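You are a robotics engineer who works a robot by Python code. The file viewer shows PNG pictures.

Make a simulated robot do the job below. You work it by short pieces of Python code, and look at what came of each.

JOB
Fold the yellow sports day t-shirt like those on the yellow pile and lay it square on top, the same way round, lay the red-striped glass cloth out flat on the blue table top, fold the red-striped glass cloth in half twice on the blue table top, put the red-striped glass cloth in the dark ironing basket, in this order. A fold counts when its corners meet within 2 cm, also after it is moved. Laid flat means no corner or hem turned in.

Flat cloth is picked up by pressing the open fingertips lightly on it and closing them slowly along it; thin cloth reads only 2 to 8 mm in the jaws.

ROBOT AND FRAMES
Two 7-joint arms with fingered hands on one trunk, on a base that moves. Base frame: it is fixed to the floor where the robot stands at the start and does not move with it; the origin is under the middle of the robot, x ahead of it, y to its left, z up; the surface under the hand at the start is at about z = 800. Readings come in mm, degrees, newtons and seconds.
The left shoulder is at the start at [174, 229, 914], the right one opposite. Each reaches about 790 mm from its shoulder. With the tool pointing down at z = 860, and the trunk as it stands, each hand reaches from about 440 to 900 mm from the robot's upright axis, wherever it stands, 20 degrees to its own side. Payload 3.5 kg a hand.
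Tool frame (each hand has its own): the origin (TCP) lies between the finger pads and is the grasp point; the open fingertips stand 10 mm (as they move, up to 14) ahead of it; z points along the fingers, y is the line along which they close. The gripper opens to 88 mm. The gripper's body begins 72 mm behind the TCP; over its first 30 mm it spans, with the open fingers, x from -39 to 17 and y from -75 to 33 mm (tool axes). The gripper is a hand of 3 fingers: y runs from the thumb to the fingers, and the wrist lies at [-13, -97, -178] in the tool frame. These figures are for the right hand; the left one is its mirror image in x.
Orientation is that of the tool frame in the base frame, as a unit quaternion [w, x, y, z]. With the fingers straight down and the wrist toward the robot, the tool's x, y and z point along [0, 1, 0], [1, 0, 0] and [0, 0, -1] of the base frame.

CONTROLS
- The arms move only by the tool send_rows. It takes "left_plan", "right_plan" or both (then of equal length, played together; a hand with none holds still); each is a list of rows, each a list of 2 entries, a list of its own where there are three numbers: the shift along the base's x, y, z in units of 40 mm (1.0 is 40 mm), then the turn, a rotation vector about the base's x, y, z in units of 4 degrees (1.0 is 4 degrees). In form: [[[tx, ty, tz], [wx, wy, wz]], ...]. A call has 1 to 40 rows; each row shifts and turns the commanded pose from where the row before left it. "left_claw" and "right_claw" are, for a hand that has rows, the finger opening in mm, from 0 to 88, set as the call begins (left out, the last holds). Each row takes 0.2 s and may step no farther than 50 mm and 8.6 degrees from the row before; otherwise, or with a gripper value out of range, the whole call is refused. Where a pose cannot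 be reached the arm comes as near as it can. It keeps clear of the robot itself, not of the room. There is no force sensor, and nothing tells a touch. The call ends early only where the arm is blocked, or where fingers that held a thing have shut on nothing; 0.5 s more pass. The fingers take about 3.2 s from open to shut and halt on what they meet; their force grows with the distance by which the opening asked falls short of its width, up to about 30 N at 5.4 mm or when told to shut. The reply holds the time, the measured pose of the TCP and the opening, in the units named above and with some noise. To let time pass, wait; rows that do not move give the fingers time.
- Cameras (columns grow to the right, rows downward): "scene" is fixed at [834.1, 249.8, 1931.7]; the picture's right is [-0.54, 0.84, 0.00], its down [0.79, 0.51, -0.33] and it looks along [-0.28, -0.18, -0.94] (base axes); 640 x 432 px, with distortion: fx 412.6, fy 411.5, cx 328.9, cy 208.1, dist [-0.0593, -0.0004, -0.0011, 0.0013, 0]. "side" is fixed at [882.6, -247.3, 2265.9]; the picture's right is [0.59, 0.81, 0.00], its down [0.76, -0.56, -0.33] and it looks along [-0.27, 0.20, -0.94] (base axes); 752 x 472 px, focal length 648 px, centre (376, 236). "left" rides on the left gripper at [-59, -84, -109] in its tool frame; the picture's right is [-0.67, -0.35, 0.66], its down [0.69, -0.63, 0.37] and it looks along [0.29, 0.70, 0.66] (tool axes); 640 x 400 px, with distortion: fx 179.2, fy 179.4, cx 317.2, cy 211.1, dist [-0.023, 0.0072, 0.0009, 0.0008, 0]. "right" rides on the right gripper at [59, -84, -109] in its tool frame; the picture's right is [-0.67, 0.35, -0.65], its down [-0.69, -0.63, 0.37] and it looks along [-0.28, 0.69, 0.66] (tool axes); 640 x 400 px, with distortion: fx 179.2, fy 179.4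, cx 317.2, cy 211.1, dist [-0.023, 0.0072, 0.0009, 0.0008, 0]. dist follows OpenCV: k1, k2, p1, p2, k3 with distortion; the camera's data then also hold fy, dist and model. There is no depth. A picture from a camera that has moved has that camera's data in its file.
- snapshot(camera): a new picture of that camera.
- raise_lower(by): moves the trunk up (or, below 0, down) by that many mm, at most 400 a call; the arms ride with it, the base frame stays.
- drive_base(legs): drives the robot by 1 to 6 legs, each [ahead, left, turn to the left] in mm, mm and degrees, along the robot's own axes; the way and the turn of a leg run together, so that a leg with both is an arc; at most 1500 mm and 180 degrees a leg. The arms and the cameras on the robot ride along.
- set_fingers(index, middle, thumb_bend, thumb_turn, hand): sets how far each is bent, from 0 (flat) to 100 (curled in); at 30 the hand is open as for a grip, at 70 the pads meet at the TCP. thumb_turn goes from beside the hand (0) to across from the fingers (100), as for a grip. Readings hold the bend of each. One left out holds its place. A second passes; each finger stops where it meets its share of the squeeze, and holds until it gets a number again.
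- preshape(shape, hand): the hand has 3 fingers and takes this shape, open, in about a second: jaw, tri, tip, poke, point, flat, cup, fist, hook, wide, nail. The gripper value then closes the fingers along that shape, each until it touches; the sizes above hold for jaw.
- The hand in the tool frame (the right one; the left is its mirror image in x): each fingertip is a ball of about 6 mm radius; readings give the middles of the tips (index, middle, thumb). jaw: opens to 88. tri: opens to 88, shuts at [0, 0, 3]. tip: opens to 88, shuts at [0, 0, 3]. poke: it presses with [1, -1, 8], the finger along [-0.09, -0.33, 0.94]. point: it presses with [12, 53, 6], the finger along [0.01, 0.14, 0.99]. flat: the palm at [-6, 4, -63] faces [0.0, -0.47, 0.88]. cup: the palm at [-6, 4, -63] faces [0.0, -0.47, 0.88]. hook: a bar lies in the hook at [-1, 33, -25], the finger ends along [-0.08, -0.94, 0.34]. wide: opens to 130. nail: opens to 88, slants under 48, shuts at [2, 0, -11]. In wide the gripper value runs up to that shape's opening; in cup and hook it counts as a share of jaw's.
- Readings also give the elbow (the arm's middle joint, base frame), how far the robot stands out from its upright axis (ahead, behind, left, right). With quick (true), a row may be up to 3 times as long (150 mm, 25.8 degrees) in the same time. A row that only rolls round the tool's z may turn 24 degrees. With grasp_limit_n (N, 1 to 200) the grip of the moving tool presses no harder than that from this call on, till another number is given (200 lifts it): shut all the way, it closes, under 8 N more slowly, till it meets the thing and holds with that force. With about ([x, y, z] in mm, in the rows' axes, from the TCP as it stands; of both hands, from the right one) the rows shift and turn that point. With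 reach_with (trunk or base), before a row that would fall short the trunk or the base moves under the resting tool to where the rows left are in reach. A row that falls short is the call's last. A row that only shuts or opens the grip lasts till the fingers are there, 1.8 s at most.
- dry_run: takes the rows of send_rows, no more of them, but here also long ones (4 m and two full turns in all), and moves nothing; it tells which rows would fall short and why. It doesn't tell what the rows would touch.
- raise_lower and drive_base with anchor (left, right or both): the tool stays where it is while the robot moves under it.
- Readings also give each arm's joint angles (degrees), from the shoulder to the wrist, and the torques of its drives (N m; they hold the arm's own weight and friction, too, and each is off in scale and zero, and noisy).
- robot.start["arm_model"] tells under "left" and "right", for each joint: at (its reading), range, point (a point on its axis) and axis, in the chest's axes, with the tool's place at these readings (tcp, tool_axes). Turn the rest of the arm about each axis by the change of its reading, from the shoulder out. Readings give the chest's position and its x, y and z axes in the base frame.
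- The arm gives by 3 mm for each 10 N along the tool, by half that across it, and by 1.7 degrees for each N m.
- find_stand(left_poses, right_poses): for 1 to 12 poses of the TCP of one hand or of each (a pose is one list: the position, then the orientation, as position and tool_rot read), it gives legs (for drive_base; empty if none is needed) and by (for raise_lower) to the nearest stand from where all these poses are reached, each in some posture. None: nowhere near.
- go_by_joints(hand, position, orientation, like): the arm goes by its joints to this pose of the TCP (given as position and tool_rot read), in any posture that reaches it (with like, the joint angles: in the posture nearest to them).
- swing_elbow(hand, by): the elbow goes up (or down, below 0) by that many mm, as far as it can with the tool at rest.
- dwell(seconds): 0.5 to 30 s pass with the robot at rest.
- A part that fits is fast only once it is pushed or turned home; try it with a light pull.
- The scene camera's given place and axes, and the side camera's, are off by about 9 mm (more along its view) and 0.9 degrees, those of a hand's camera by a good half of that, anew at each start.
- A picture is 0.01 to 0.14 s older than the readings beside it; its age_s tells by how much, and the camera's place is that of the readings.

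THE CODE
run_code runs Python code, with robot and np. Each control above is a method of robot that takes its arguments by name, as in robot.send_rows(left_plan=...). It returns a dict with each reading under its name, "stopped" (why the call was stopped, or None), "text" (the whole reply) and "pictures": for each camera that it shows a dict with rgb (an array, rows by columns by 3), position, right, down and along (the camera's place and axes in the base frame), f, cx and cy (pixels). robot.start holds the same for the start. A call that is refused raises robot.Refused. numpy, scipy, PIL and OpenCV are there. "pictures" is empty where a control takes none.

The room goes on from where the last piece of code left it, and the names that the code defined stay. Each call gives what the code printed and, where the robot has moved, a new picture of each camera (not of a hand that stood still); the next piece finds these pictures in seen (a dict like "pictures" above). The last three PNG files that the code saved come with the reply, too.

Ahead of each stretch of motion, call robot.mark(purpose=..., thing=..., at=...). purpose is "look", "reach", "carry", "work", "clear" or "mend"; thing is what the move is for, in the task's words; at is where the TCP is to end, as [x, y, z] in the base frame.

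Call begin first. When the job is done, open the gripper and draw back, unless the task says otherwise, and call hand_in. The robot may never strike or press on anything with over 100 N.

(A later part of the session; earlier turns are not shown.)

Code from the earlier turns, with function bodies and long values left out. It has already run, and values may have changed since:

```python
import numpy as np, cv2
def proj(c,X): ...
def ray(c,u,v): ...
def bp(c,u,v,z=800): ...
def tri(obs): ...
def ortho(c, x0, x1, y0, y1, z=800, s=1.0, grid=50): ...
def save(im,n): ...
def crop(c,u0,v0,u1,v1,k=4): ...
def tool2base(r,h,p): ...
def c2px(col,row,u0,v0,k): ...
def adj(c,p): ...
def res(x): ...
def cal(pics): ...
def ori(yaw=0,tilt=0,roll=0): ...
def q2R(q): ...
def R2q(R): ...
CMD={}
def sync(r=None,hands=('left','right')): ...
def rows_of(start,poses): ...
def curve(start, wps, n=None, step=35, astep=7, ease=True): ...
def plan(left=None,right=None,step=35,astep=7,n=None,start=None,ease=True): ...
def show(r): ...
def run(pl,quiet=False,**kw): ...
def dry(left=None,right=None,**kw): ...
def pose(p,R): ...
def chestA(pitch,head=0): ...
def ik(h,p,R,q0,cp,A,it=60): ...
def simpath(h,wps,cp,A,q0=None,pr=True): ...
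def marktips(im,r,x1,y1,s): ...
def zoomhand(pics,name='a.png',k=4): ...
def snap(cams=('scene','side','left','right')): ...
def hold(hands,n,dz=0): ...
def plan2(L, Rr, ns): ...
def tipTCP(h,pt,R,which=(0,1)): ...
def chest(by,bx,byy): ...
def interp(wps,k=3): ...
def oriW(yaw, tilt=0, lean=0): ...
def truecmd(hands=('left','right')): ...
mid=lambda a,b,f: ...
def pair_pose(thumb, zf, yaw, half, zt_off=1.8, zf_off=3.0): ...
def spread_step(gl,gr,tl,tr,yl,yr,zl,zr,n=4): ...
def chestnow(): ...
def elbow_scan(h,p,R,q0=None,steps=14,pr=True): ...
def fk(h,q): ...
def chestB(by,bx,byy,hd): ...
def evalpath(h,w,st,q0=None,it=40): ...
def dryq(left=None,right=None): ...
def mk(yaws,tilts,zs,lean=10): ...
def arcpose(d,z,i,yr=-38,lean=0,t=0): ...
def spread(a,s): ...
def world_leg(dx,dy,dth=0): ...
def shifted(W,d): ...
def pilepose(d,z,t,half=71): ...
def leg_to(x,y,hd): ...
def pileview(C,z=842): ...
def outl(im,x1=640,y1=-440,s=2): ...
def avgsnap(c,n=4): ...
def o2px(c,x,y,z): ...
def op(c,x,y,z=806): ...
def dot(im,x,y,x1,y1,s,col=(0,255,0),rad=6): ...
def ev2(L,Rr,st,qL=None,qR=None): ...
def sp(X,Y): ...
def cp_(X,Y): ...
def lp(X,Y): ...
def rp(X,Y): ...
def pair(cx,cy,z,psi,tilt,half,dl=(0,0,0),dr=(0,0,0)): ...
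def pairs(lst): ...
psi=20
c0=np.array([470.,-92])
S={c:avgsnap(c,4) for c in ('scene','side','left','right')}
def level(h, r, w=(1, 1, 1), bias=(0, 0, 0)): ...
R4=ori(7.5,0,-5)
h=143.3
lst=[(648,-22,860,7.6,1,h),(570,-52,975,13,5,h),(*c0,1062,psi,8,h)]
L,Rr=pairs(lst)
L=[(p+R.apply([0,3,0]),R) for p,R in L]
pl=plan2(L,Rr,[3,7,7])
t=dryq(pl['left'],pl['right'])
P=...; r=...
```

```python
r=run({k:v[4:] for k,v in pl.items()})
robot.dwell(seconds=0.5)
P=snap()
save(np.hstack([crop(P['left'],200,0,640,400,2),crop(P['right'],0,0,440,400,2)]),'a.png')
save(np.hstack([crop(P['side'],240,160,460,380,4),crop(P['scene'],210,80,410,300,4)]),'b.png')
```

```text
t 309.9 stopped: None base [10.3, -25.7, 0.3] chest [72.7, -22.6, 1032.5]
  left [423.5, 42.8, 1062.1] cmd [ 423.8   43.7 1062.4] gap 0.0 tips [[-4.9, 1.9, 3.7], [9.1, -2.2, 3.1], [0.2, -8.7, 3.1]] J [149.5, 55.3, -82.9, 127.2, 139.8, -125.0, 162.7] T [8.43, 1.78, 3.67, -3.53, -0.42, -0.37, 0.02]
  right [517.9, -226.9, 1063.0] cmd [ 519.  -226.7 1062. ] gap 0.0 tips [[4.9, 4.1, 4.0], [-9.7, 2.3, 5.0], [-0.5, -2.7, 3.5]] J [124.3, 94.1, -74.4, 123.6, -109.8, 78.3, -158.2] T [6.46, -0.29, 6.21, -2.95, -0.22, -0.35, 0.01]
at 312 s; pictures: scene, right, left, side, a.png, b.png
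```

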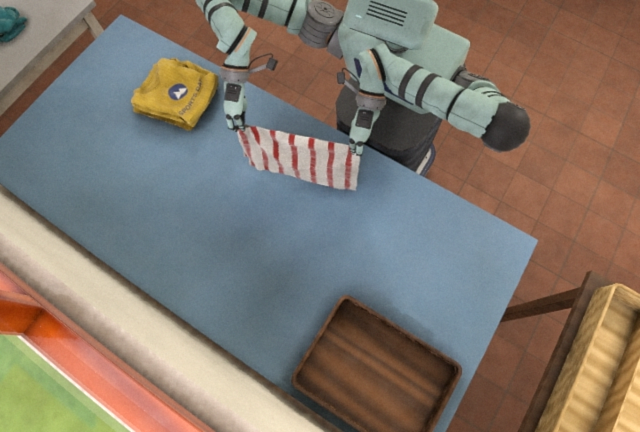

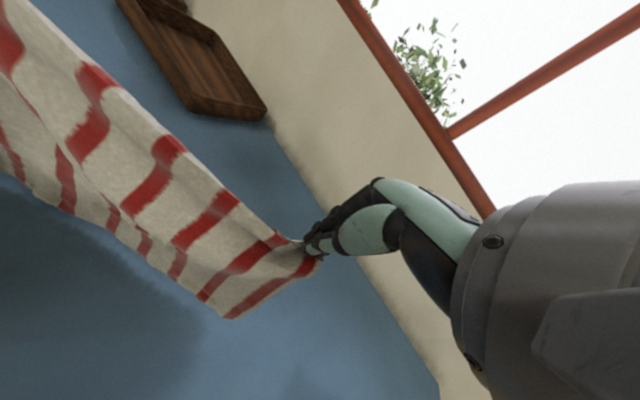

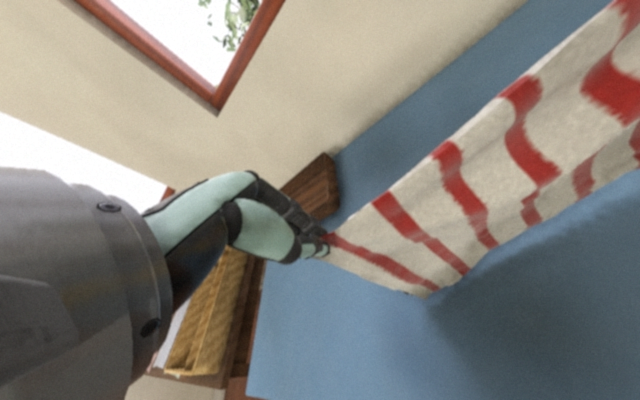

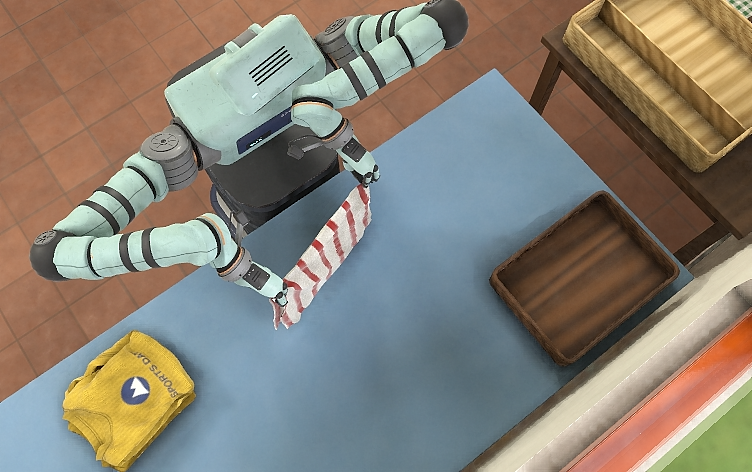

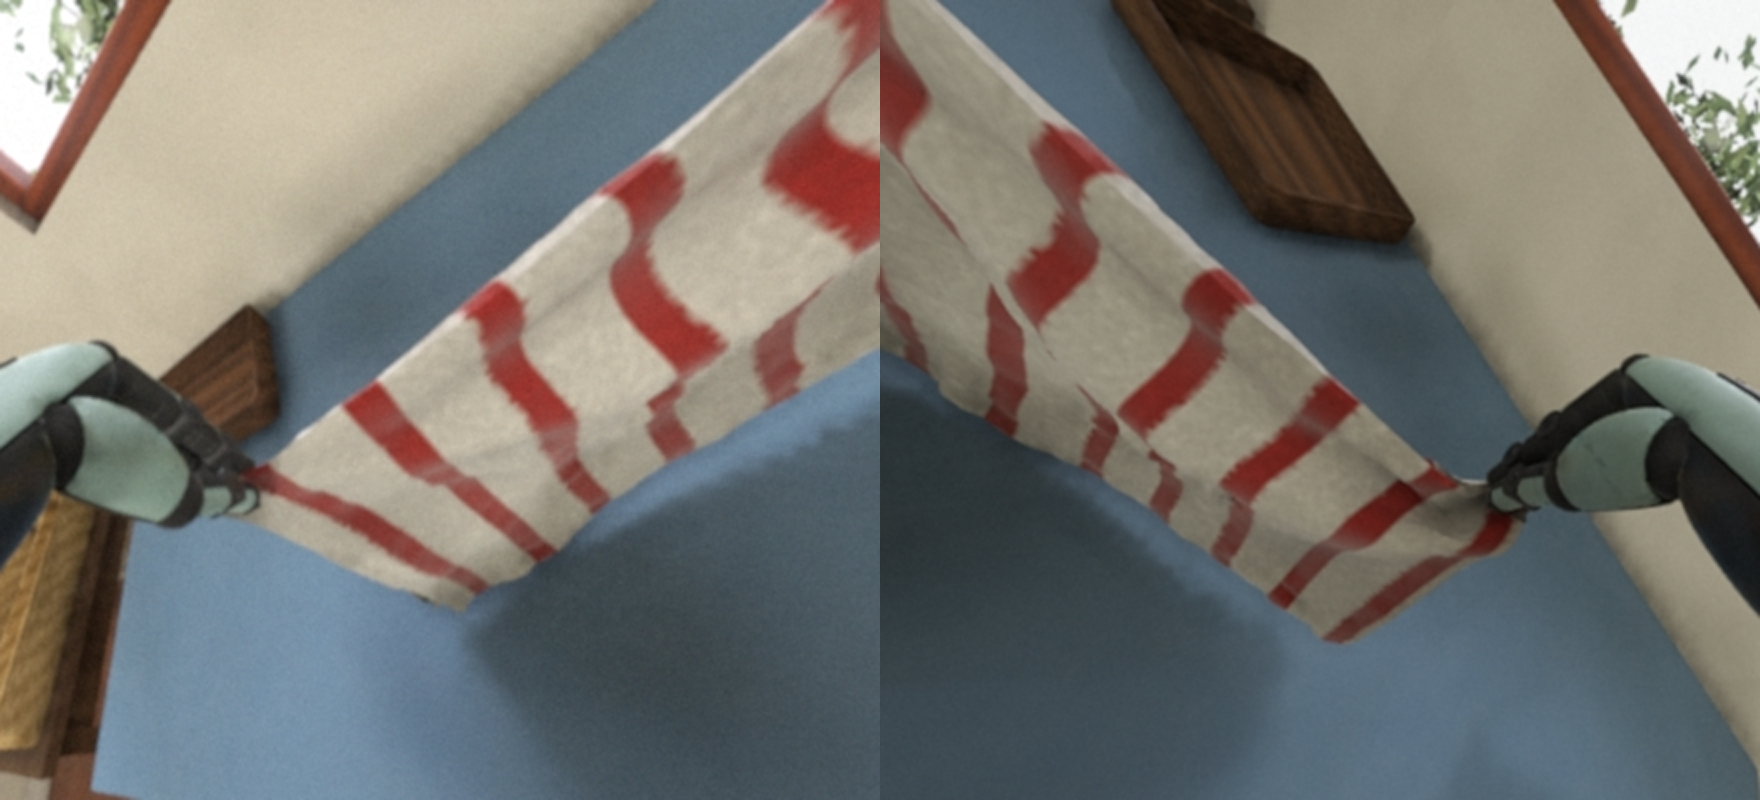

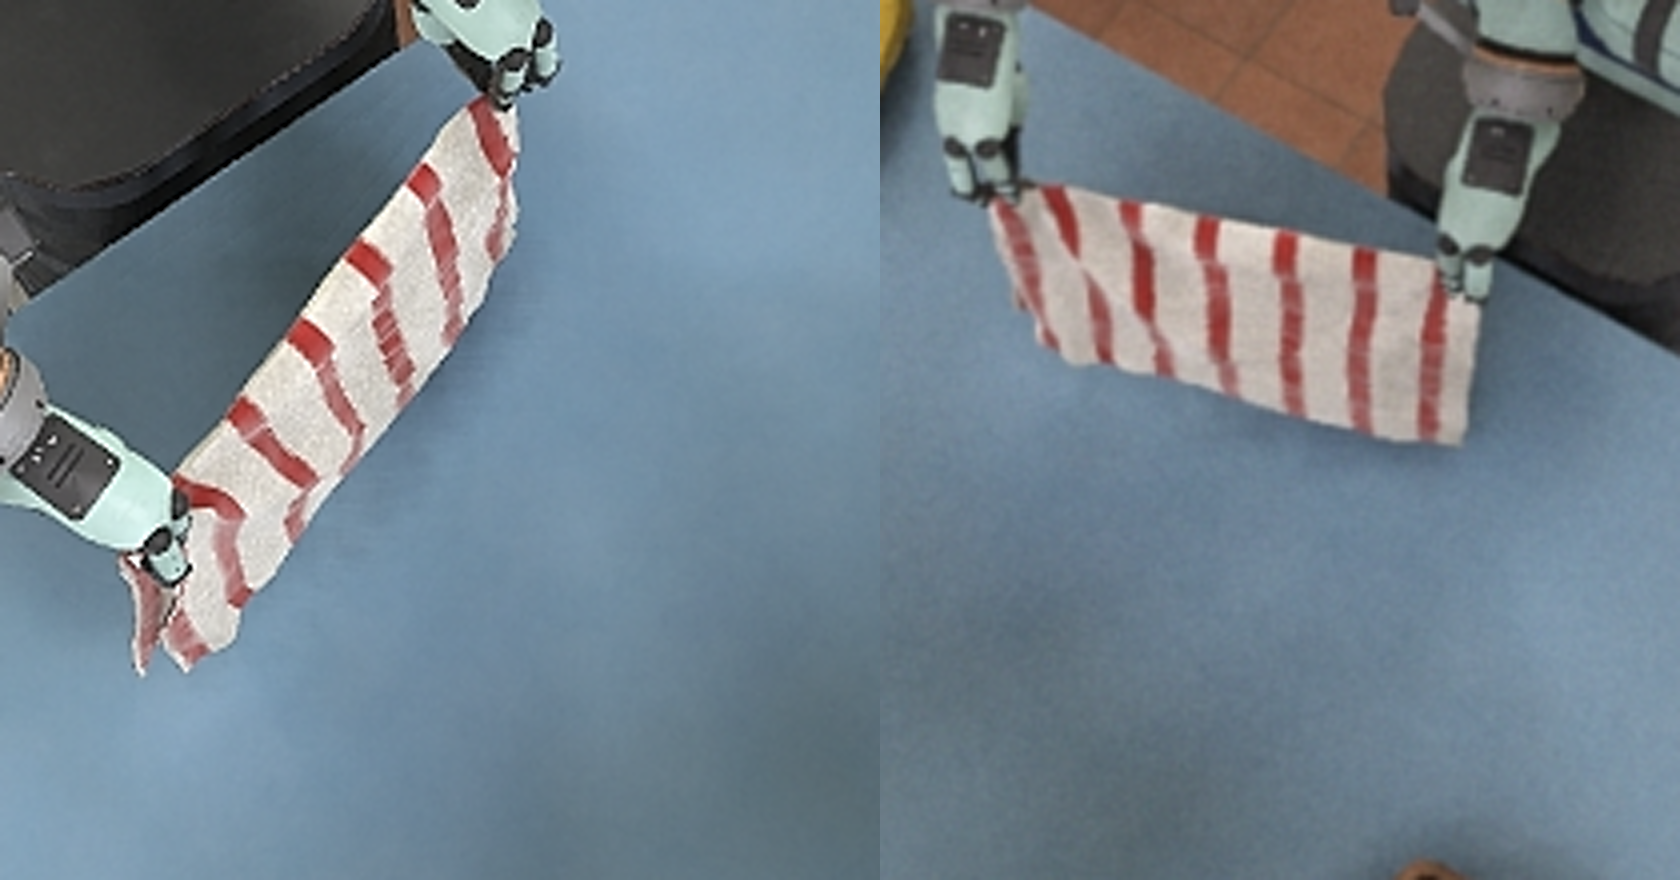

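```python
u=np.array([np.cos(np.radians(19)),np.sin(np.radians(19))])
lst=[(*(c0+22*u),1040,psi,8,h),(*(c0+95*u),1008,psi,8,h),(*(c0+190*u),922,psi,6,h),(*(c0+255*u),845,psi,4,h)]
L,Rr=pairs(lst); L=[(p+R.apply([0,3,0]),R) for p,R in L]
pl=plan2(L,Rr,[2,4,5,4]); t=dryq(pl['left'],pl['right']); print(t)
if 'every row' in t:
    robot.mark(purpose='work',thing='red-striped glass cloth',at=[676,131,815])
    r=run(pl)
    P=snap()
    save(np.hstack([crop(P['left'],200,0,640,400,2),crop(P['right'],0,0,440,400,2)]),'a.png')
    save(np.hstack([ortho(P['side'],400,830,-270,200,z=804,s=2,grid=50),ortho(P['scene'],400,830,-270,200,z=804,s=2,grid=50)]),'b.png')
```

```text
every row is in reach
t 315.9 stopped: None base [10.3, -25.7, 0.3] chest [75.9, -21.5, 1030.8]
  left [665.3, 126.9, 844.5] cmd [664.9 126.7 845.2] gap 0.0 tips [[-4.9, 1.9, 3.7], [9.1, -2.2, 3.1], [0.2, -8.7, 3.1]] J [98.7, 52.9, -76.7, 96.4, 80.5, -98.9, 119.8] T [14.44, 4.76, 5.91, -0.02, -0.41, -0.1, 0.09]
  right [759.9, -142.4, 845.0] cmd [ 760.1 -143.6  845. ] gap 0.0 tips [[4.9, 4.1, 4.0], [-9.7, 2.3, 5.0], [-0.5, -2.7, 3.5]] J [103.3, 46.9, -84.1, 65.4, -114.3, 51.5, -164.1] T [13.82, 3.85, 6.59, -0.49, -0.12, -0.38, 0.02]
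at 316 s; pictures: scene, right, left, side, a.png, b.png
```

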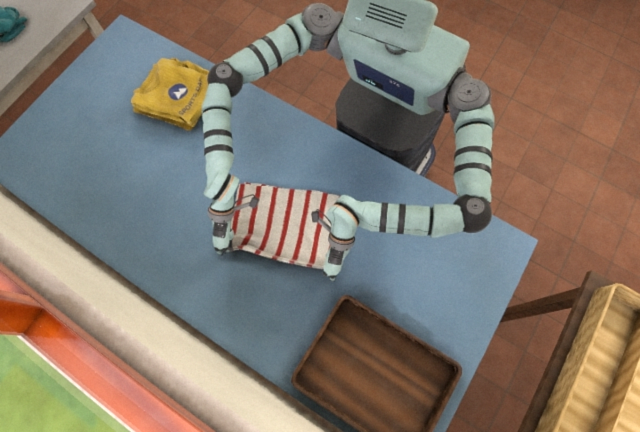

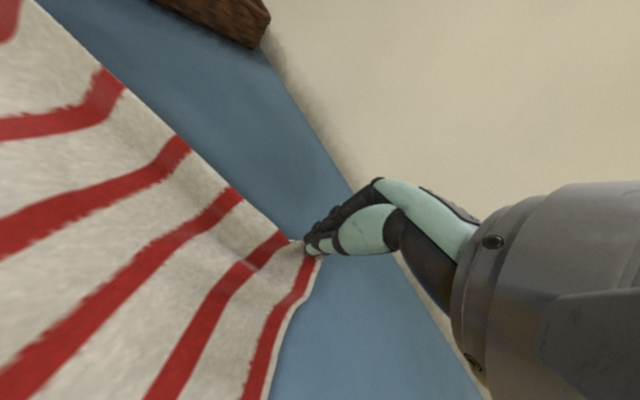

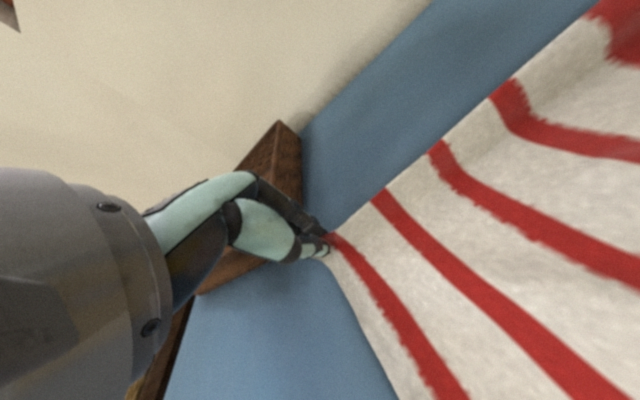

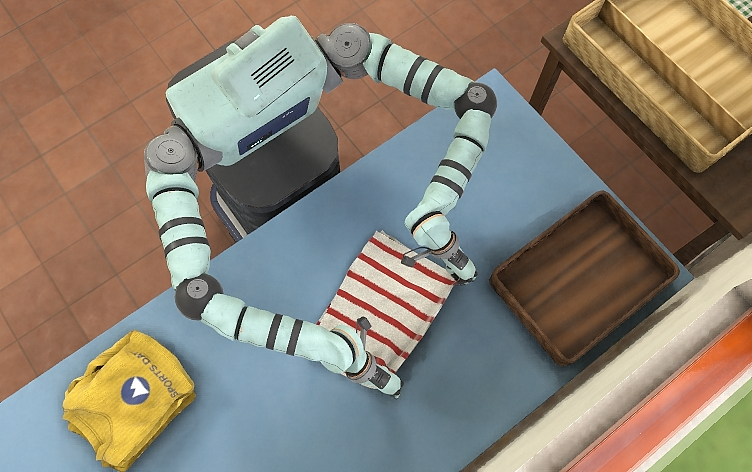

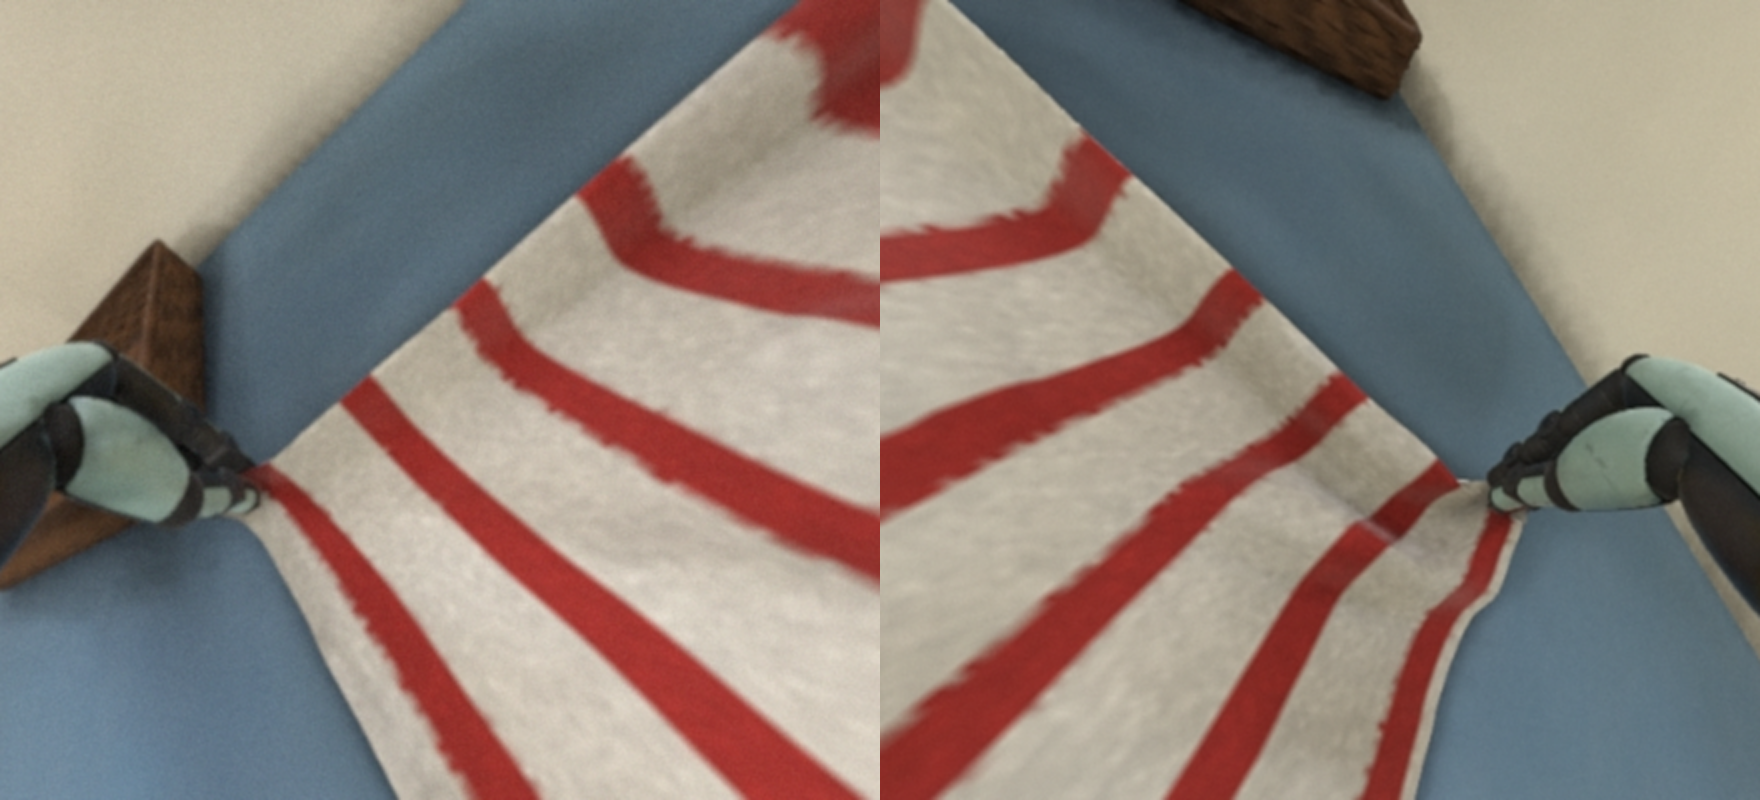

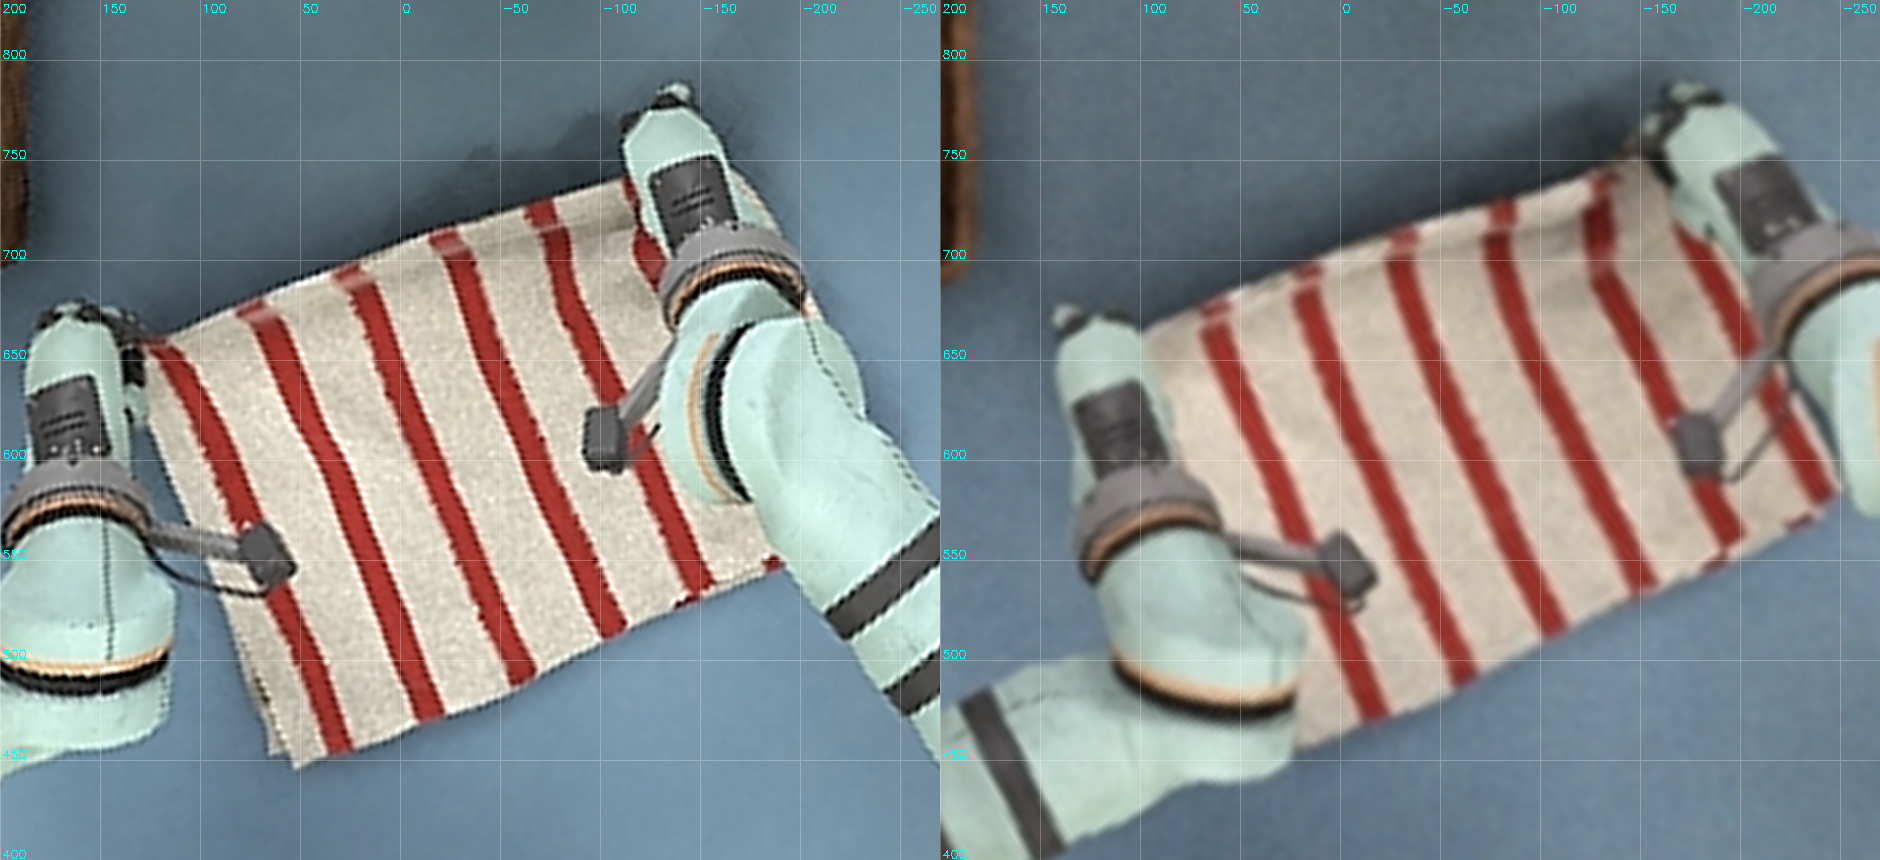

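```python
S={c:avgsnap(c,6) for c in ('scene','side')}
a=ortho(S['side'],425,525,-10,110,z=804,s=7,grid=10); b=ortho(S['scene'],530,630,-280,-160,z=804,s=7,grid=10)
save(np.hstack([a,b]),'a.png')
save(np.hstack([ortho(S['side'],440,600,-230,50,z=804,s=3.3,grid=50),ortho(S['scene'],440,600,-260,20,z=804,s=3.3,grid=50)]),'b.png')
```

```text
at 316 s; pictures: a.png, b.png
```

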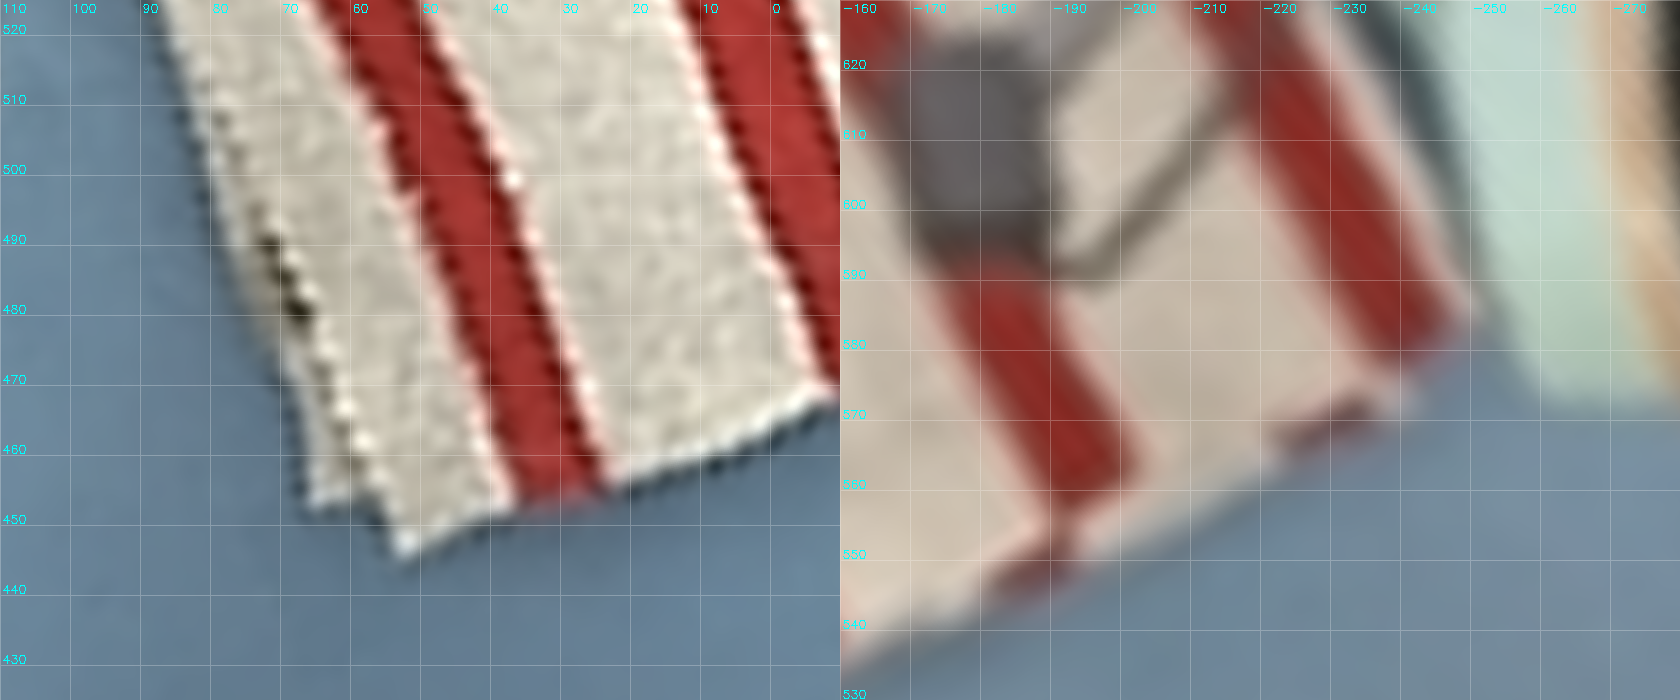

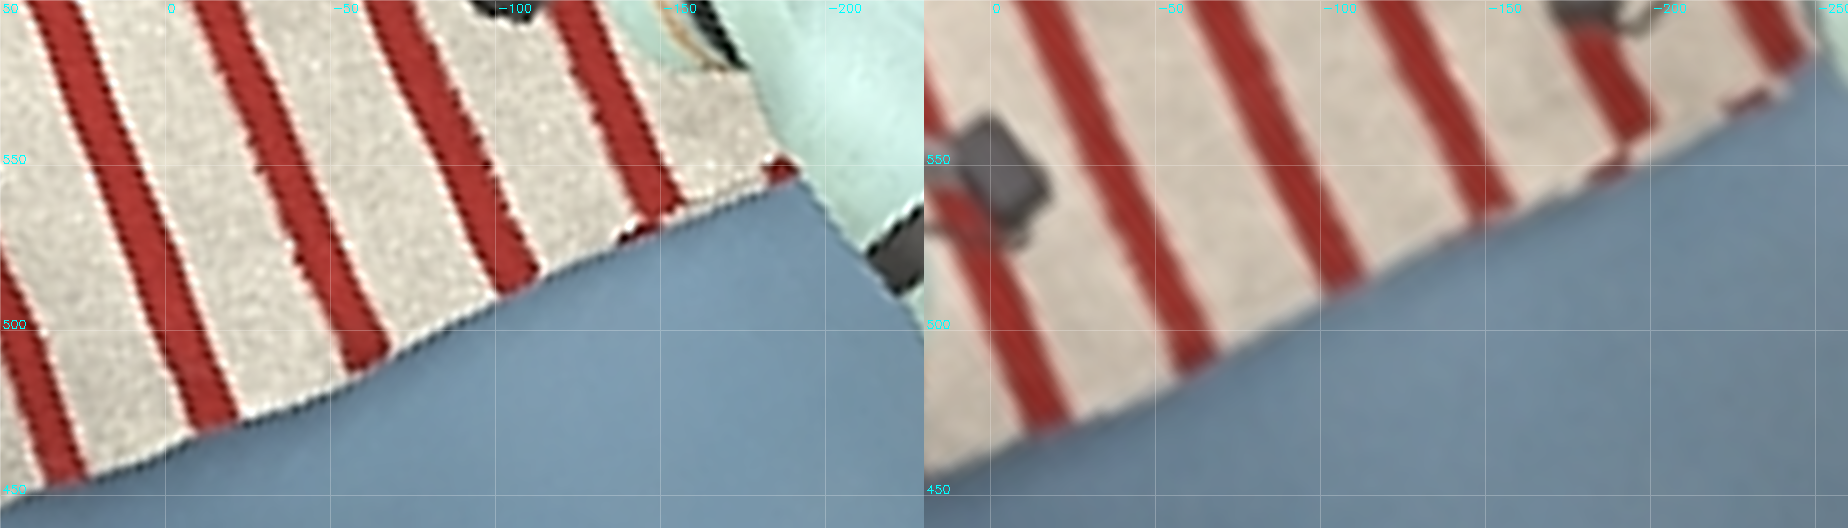

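```python
c1=np.array([428.,-100]); u=np.array([np.cos(np.radians(17)),np.sin(np.radians(17))])
up=[(640,-38,925,19,5,h),(520,-76,1030,15,7,h),(*c1,1058,10,8,h)]
dn=[(*(c1+22*u),1036,11,8,h),(*(c1+115*u),1012,16,8,h),(*(c1+222*u),925,19,8,h),(*(c1+295*u),845,20,8,h),(*(c1+310*u),816,20,8,h)]
L,Rr=pairs(up+dn); L=[(p+R.apply([0,3,0]),R) for p,R in L]
pl=plan2(L,Rr,[4,5,5,2,6,6,4,2]); t=dryq(pl['left'],pl['right']); print(t)
print([(p.round(),q.round()) for (p,_),(q,_) in zip(L,Rr)])
```

```text
left hand would fall short: row 13, 14 (row 13: the arm would meet the robot's body; short by 7.0 mm and 0.0 degrees; another posture of the arm reach
[(array([596.,  98., 925.]), array([ 687., -173.,  925.])), (array([ 486.,   63., 1030.]), array([ 557., -214., 1030.])), (array([ 406.,   42., 1058.]), array([ 453., -241., 1058.])), (array([ 425.,   48., 1036.]), array([ 476., -234., 1036.])), (array([ 501.,   72., 1012.]), array([ 577., -204., 1012.])), (array([596., 101., 925.]), array([ 687., -171.,  925.])), (array([664., 122., 845.]), array([ 759., -148.,  845.])), (array([678., 126., 816.]), array([ 773., -144.,  816.]))]
at 316 s; pictures: scene, side
```

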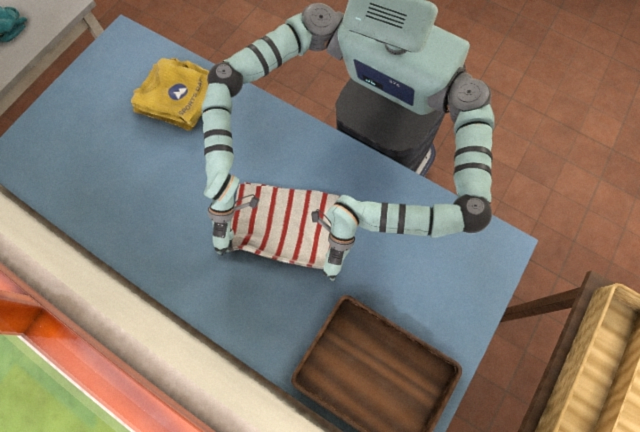

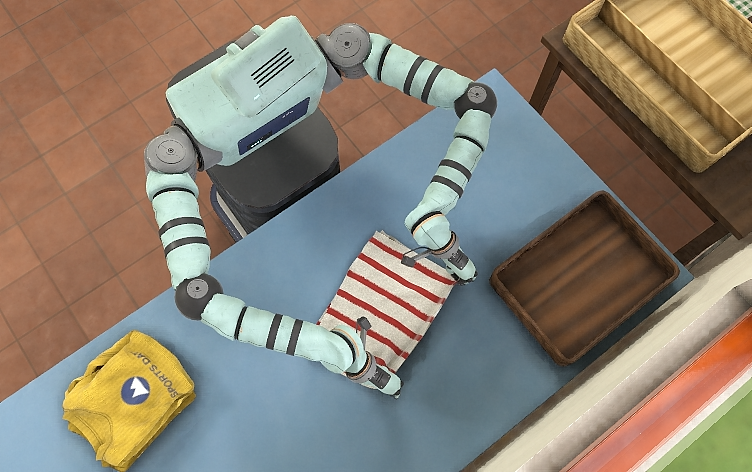

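```python
c1=np.array([440.,-92]); u=np.array([np.cos(np.radians(15)),np.sin(np.radians(15))])
up=[(640,-36,925,19,4,h),(525,-70,1030,14,2,h),(*c1,1058,9,1,h)]
dn=[(*(c1+22*u),1036,10,2,h),(*(c1+112*u),1012,15,5,h),(*(c1+218*u),925,18,8,h),(*(c1+290*u),845,20,9,h),(*(c1+305*u),816,20,9,h)]
L,Rr=pairs(up+dn); L=[(p+R.apply([0,3,0]),R) for p,R in L]
pl=plan2(L,Rr,[4,5,5,2,6,6,4,2]); t=dryq(pl['left'],pl['right']); print(t)
if 'every row' in t:
    robot.mark(purpose='mend',thing='red-striped glass cloth',at=[float(v) for v in L[-1][0].round()])
    r=run({k:v[:14] for k,v in pl.items()})
    robot.dwell(seconds=1.0)
    P=snap()
    save(np.hstack([crop(P['left'],300,150,560,400,3),crop(P['right'],80,150,340,400,3)]),'a.png')
    save(np.hstack([crop(P['side'],230,140,450,360,4),crop(P['scene'],210,70,410,290,4)]),'b.png')
```

```text
every row is in reach
t 320.3 stopped: None base [10.3, -25.7, 0.3] chest [73.0, -22.3, 1032.7]
  left [421.1, 49.1, 1057.5] cmd [ 420.5   50.  1058.1] gap 0.0 tips [[-5.3, 1.5, 2.0], [9.1, -2.2, 3.1], [0.2, -8.7, 3.1]] J [140.1, 60.9, -73.6, 128.1, 137.5, -120.8, 146.8] T [9.25, 1.25, 4.08, -3.15, -0.31, -0.28, 0.04]
  right [463.0, -233.3, 1057.9] cmd [ 462.4 -233.5 1058. ] gap 0.0 tips [[4.9, 4.1, 4.0], [-9.7, 2.3, 5.0], [1.0, -2.3, 3.2]] J [132.1, 95.6, -76.6, 130.7, -112.3, 94.7, -149.8] T [5.62, -1.01, 5.44, -3.03, -0.29, -0.26, 0.06]
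at 322 s; pictures: scene, right, left, side, a.png, b.png
```

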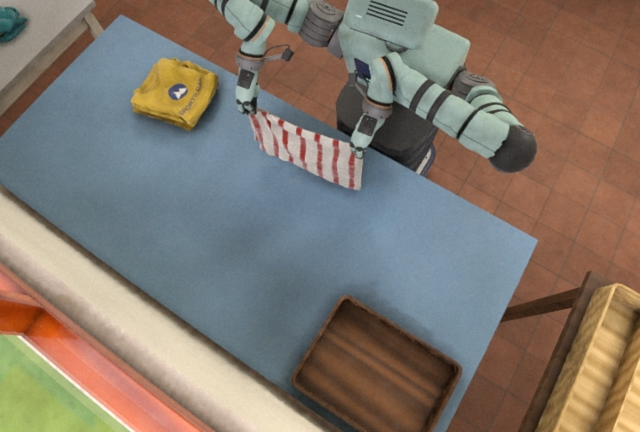

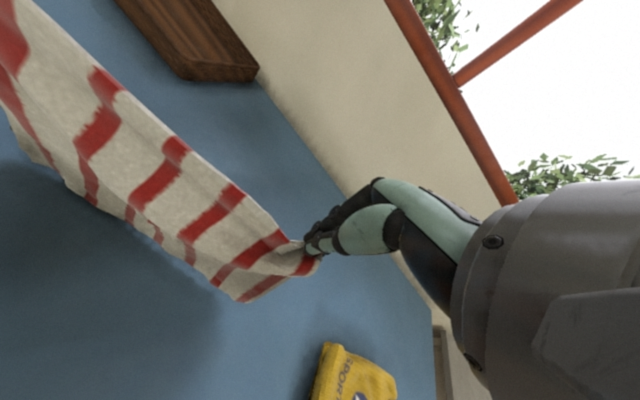

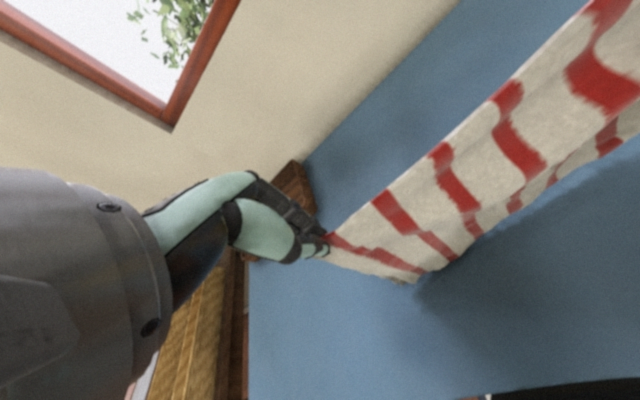

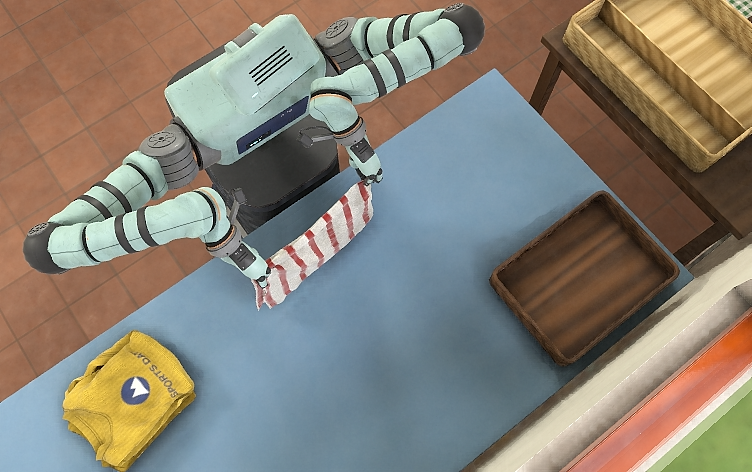

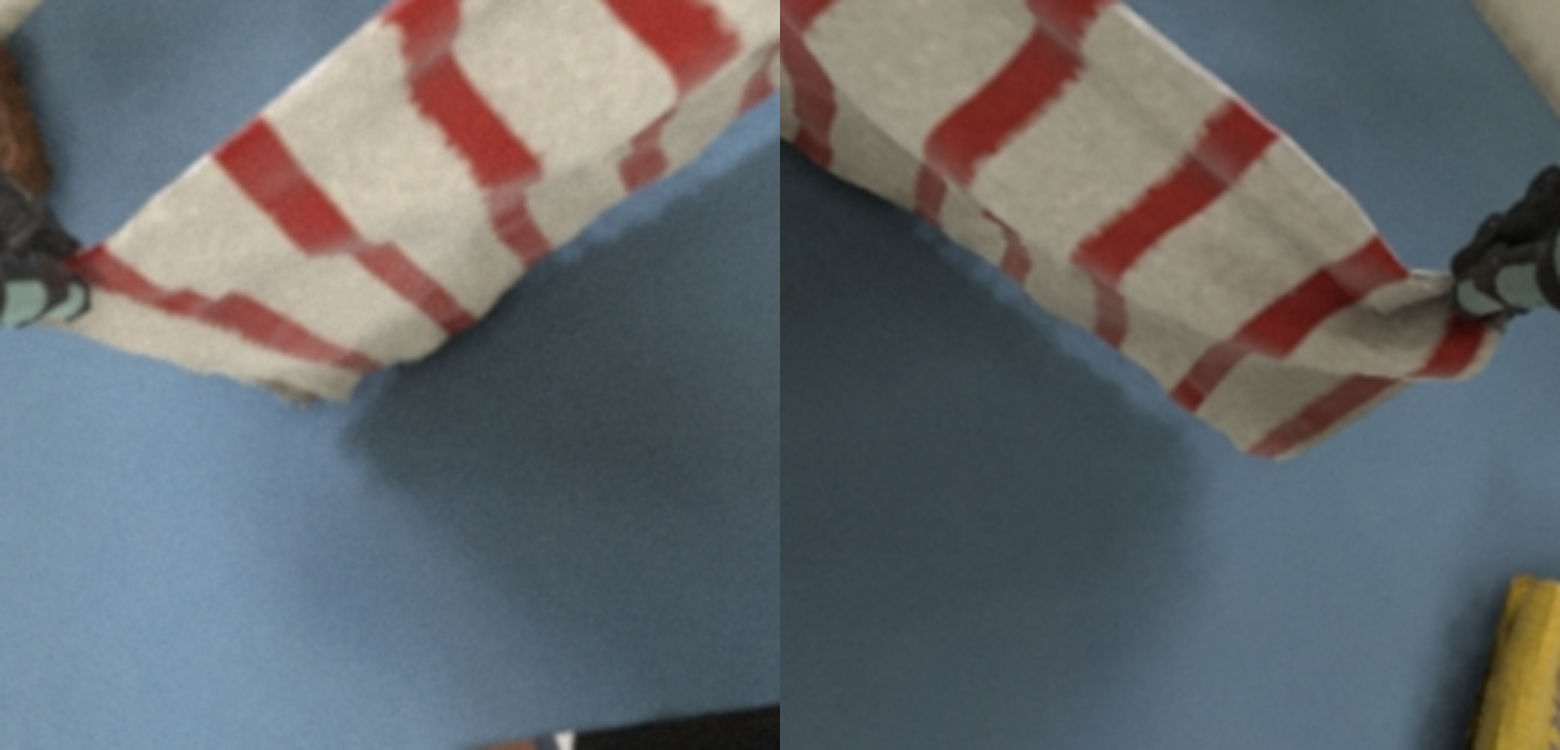

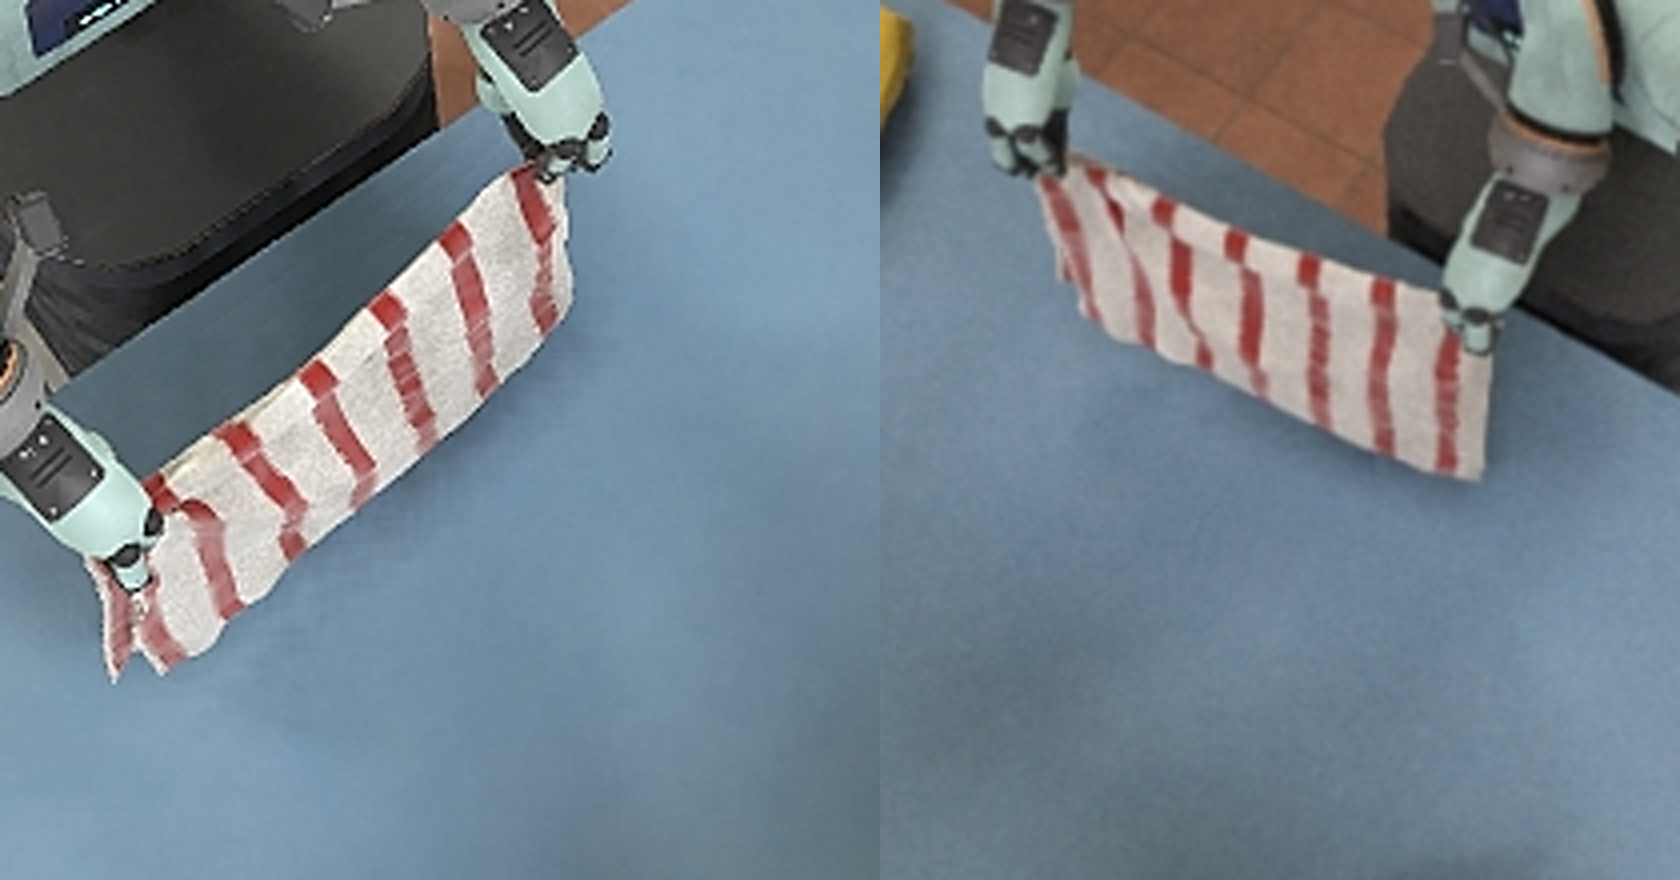

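```python
def T(*o): 
    X,e=tri([(P[c],a-.5,b-.5) for c,a,b in o]); return X,np.round(e,1)
nr=T(('side',258.3,311.1),('scene',255.8,140.8),('right',245,303.4)); fr=T(('side',270.6,308.8),('scene',260.8,148.8))
fl=T(('left',401,285),('scene',360.3,190.6),('side',373.8,214.6))
uu=np.array([np.cos(np.radians(9)),np.sin(np.radians(9)),0]); nn=np.array([-uu[1],uu[0],0]); c=np.r_[c1,1058]
for nme,(X,e) in (('nr',nr),('fr',fr),('fl',fl)): print(nme,X.round(1),e,'u,n,z',((X-c)@uu).round(1),((X-c)@nn).round(1),(X-c)[2].round(1))
for z in (825,830,835):
    X=bp(P['left'],416.2,283.5,z); print('nl',X.round(1),((X-c)@uu).round(1),((X-c)@nn).round(1))
```

```text
nr [ 453.9 -279.6  839.8] [1.3 0.7 1.1] u,n,z -15.6 -187.5 -218.2
fr [ 462.6 -255.9  827.5] [0.4 0.4] u,n,z -3.3 -165.4 -230.5
fl [414.7  67.2 821.9] [0.6 0.6 1. ] u,n,z -0.1 161.2 -236.1
nl [405.4  42.4 825. ] -13.2 138.1
nl [404.4  41.4 830. ] -14.2 137.3
nl [403.5  40.4 835. ] -15.3 136.5
at 322 s; pictures: none, as the robot has not moved
```

```python
pR=CMD['right'][0]+[8,1,0]
for tl in (35,28,20):
    Rr=[(pR,ori(9,tl))]; t=dryq(None,Rr); print(tl,t)
    if 'every row' in t: break
r=run(plan2(None,Rr,[6]))
robot.dwell(seconds=0.8)
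P=snap()
save(np.hstack([crop(P['left'],300,150,560,400,3),crop(P['right'],80,150,340,400,3)]),'a.png')
save(np.hstack([crop(P['side'],230,140,450,360,4),crop(P['scene'],210,70,410,290,4)]),'b.png')
```

```text
35 right hand would fall short: row 1 (row 1: joint 4 at its end (1 is at the shoulder); short by 3.0 mm and 13.0 degrees; the last pose is in reach with
28 right hand would fall short: row 1 (row 1: joint 4 at its end (1 is at the shoulder); short by 2.0 mm and 6.0 degrees; another posture of the arm reac
20 every row is in reach
t 323.1 stopped: None base [10.3, -25.7, 0.3] chest [72.6, -22.5, 1032.7]
  left [420.9, 48.9, 1057.6] cmd [ 420.5   50.  1058.1] gap 0.0 tips [[-5.3, 1.5, 2.0], [9.1, -2.2, 3.1], [0.2, -8.7, 3.1]] J [140.0, 60.9, -73.6, 128.1, 137.5, -120.8, 146.8] T [9.07, 1.26, 3.99, -3.22, -0.36, -0.29, 0.02]
  right [470.3, -232.0, 1057.9] cmd [ 470.4 -232.5 1058. ] gap 0.0 tips [[5.6, 3.1, 3.7], [-10.6, 0.7, 6.2], [1.0, -2.3, 3.2]] J [127.7, 103.4, -74.2, 143.8, -126.9, 80.9, -133.5] T [4.28, -0.61, 4.9, -3.35, -0.43, -0.37, 0.12]
at 324 s; pictures: scene, right, side, a.png, b.png
```

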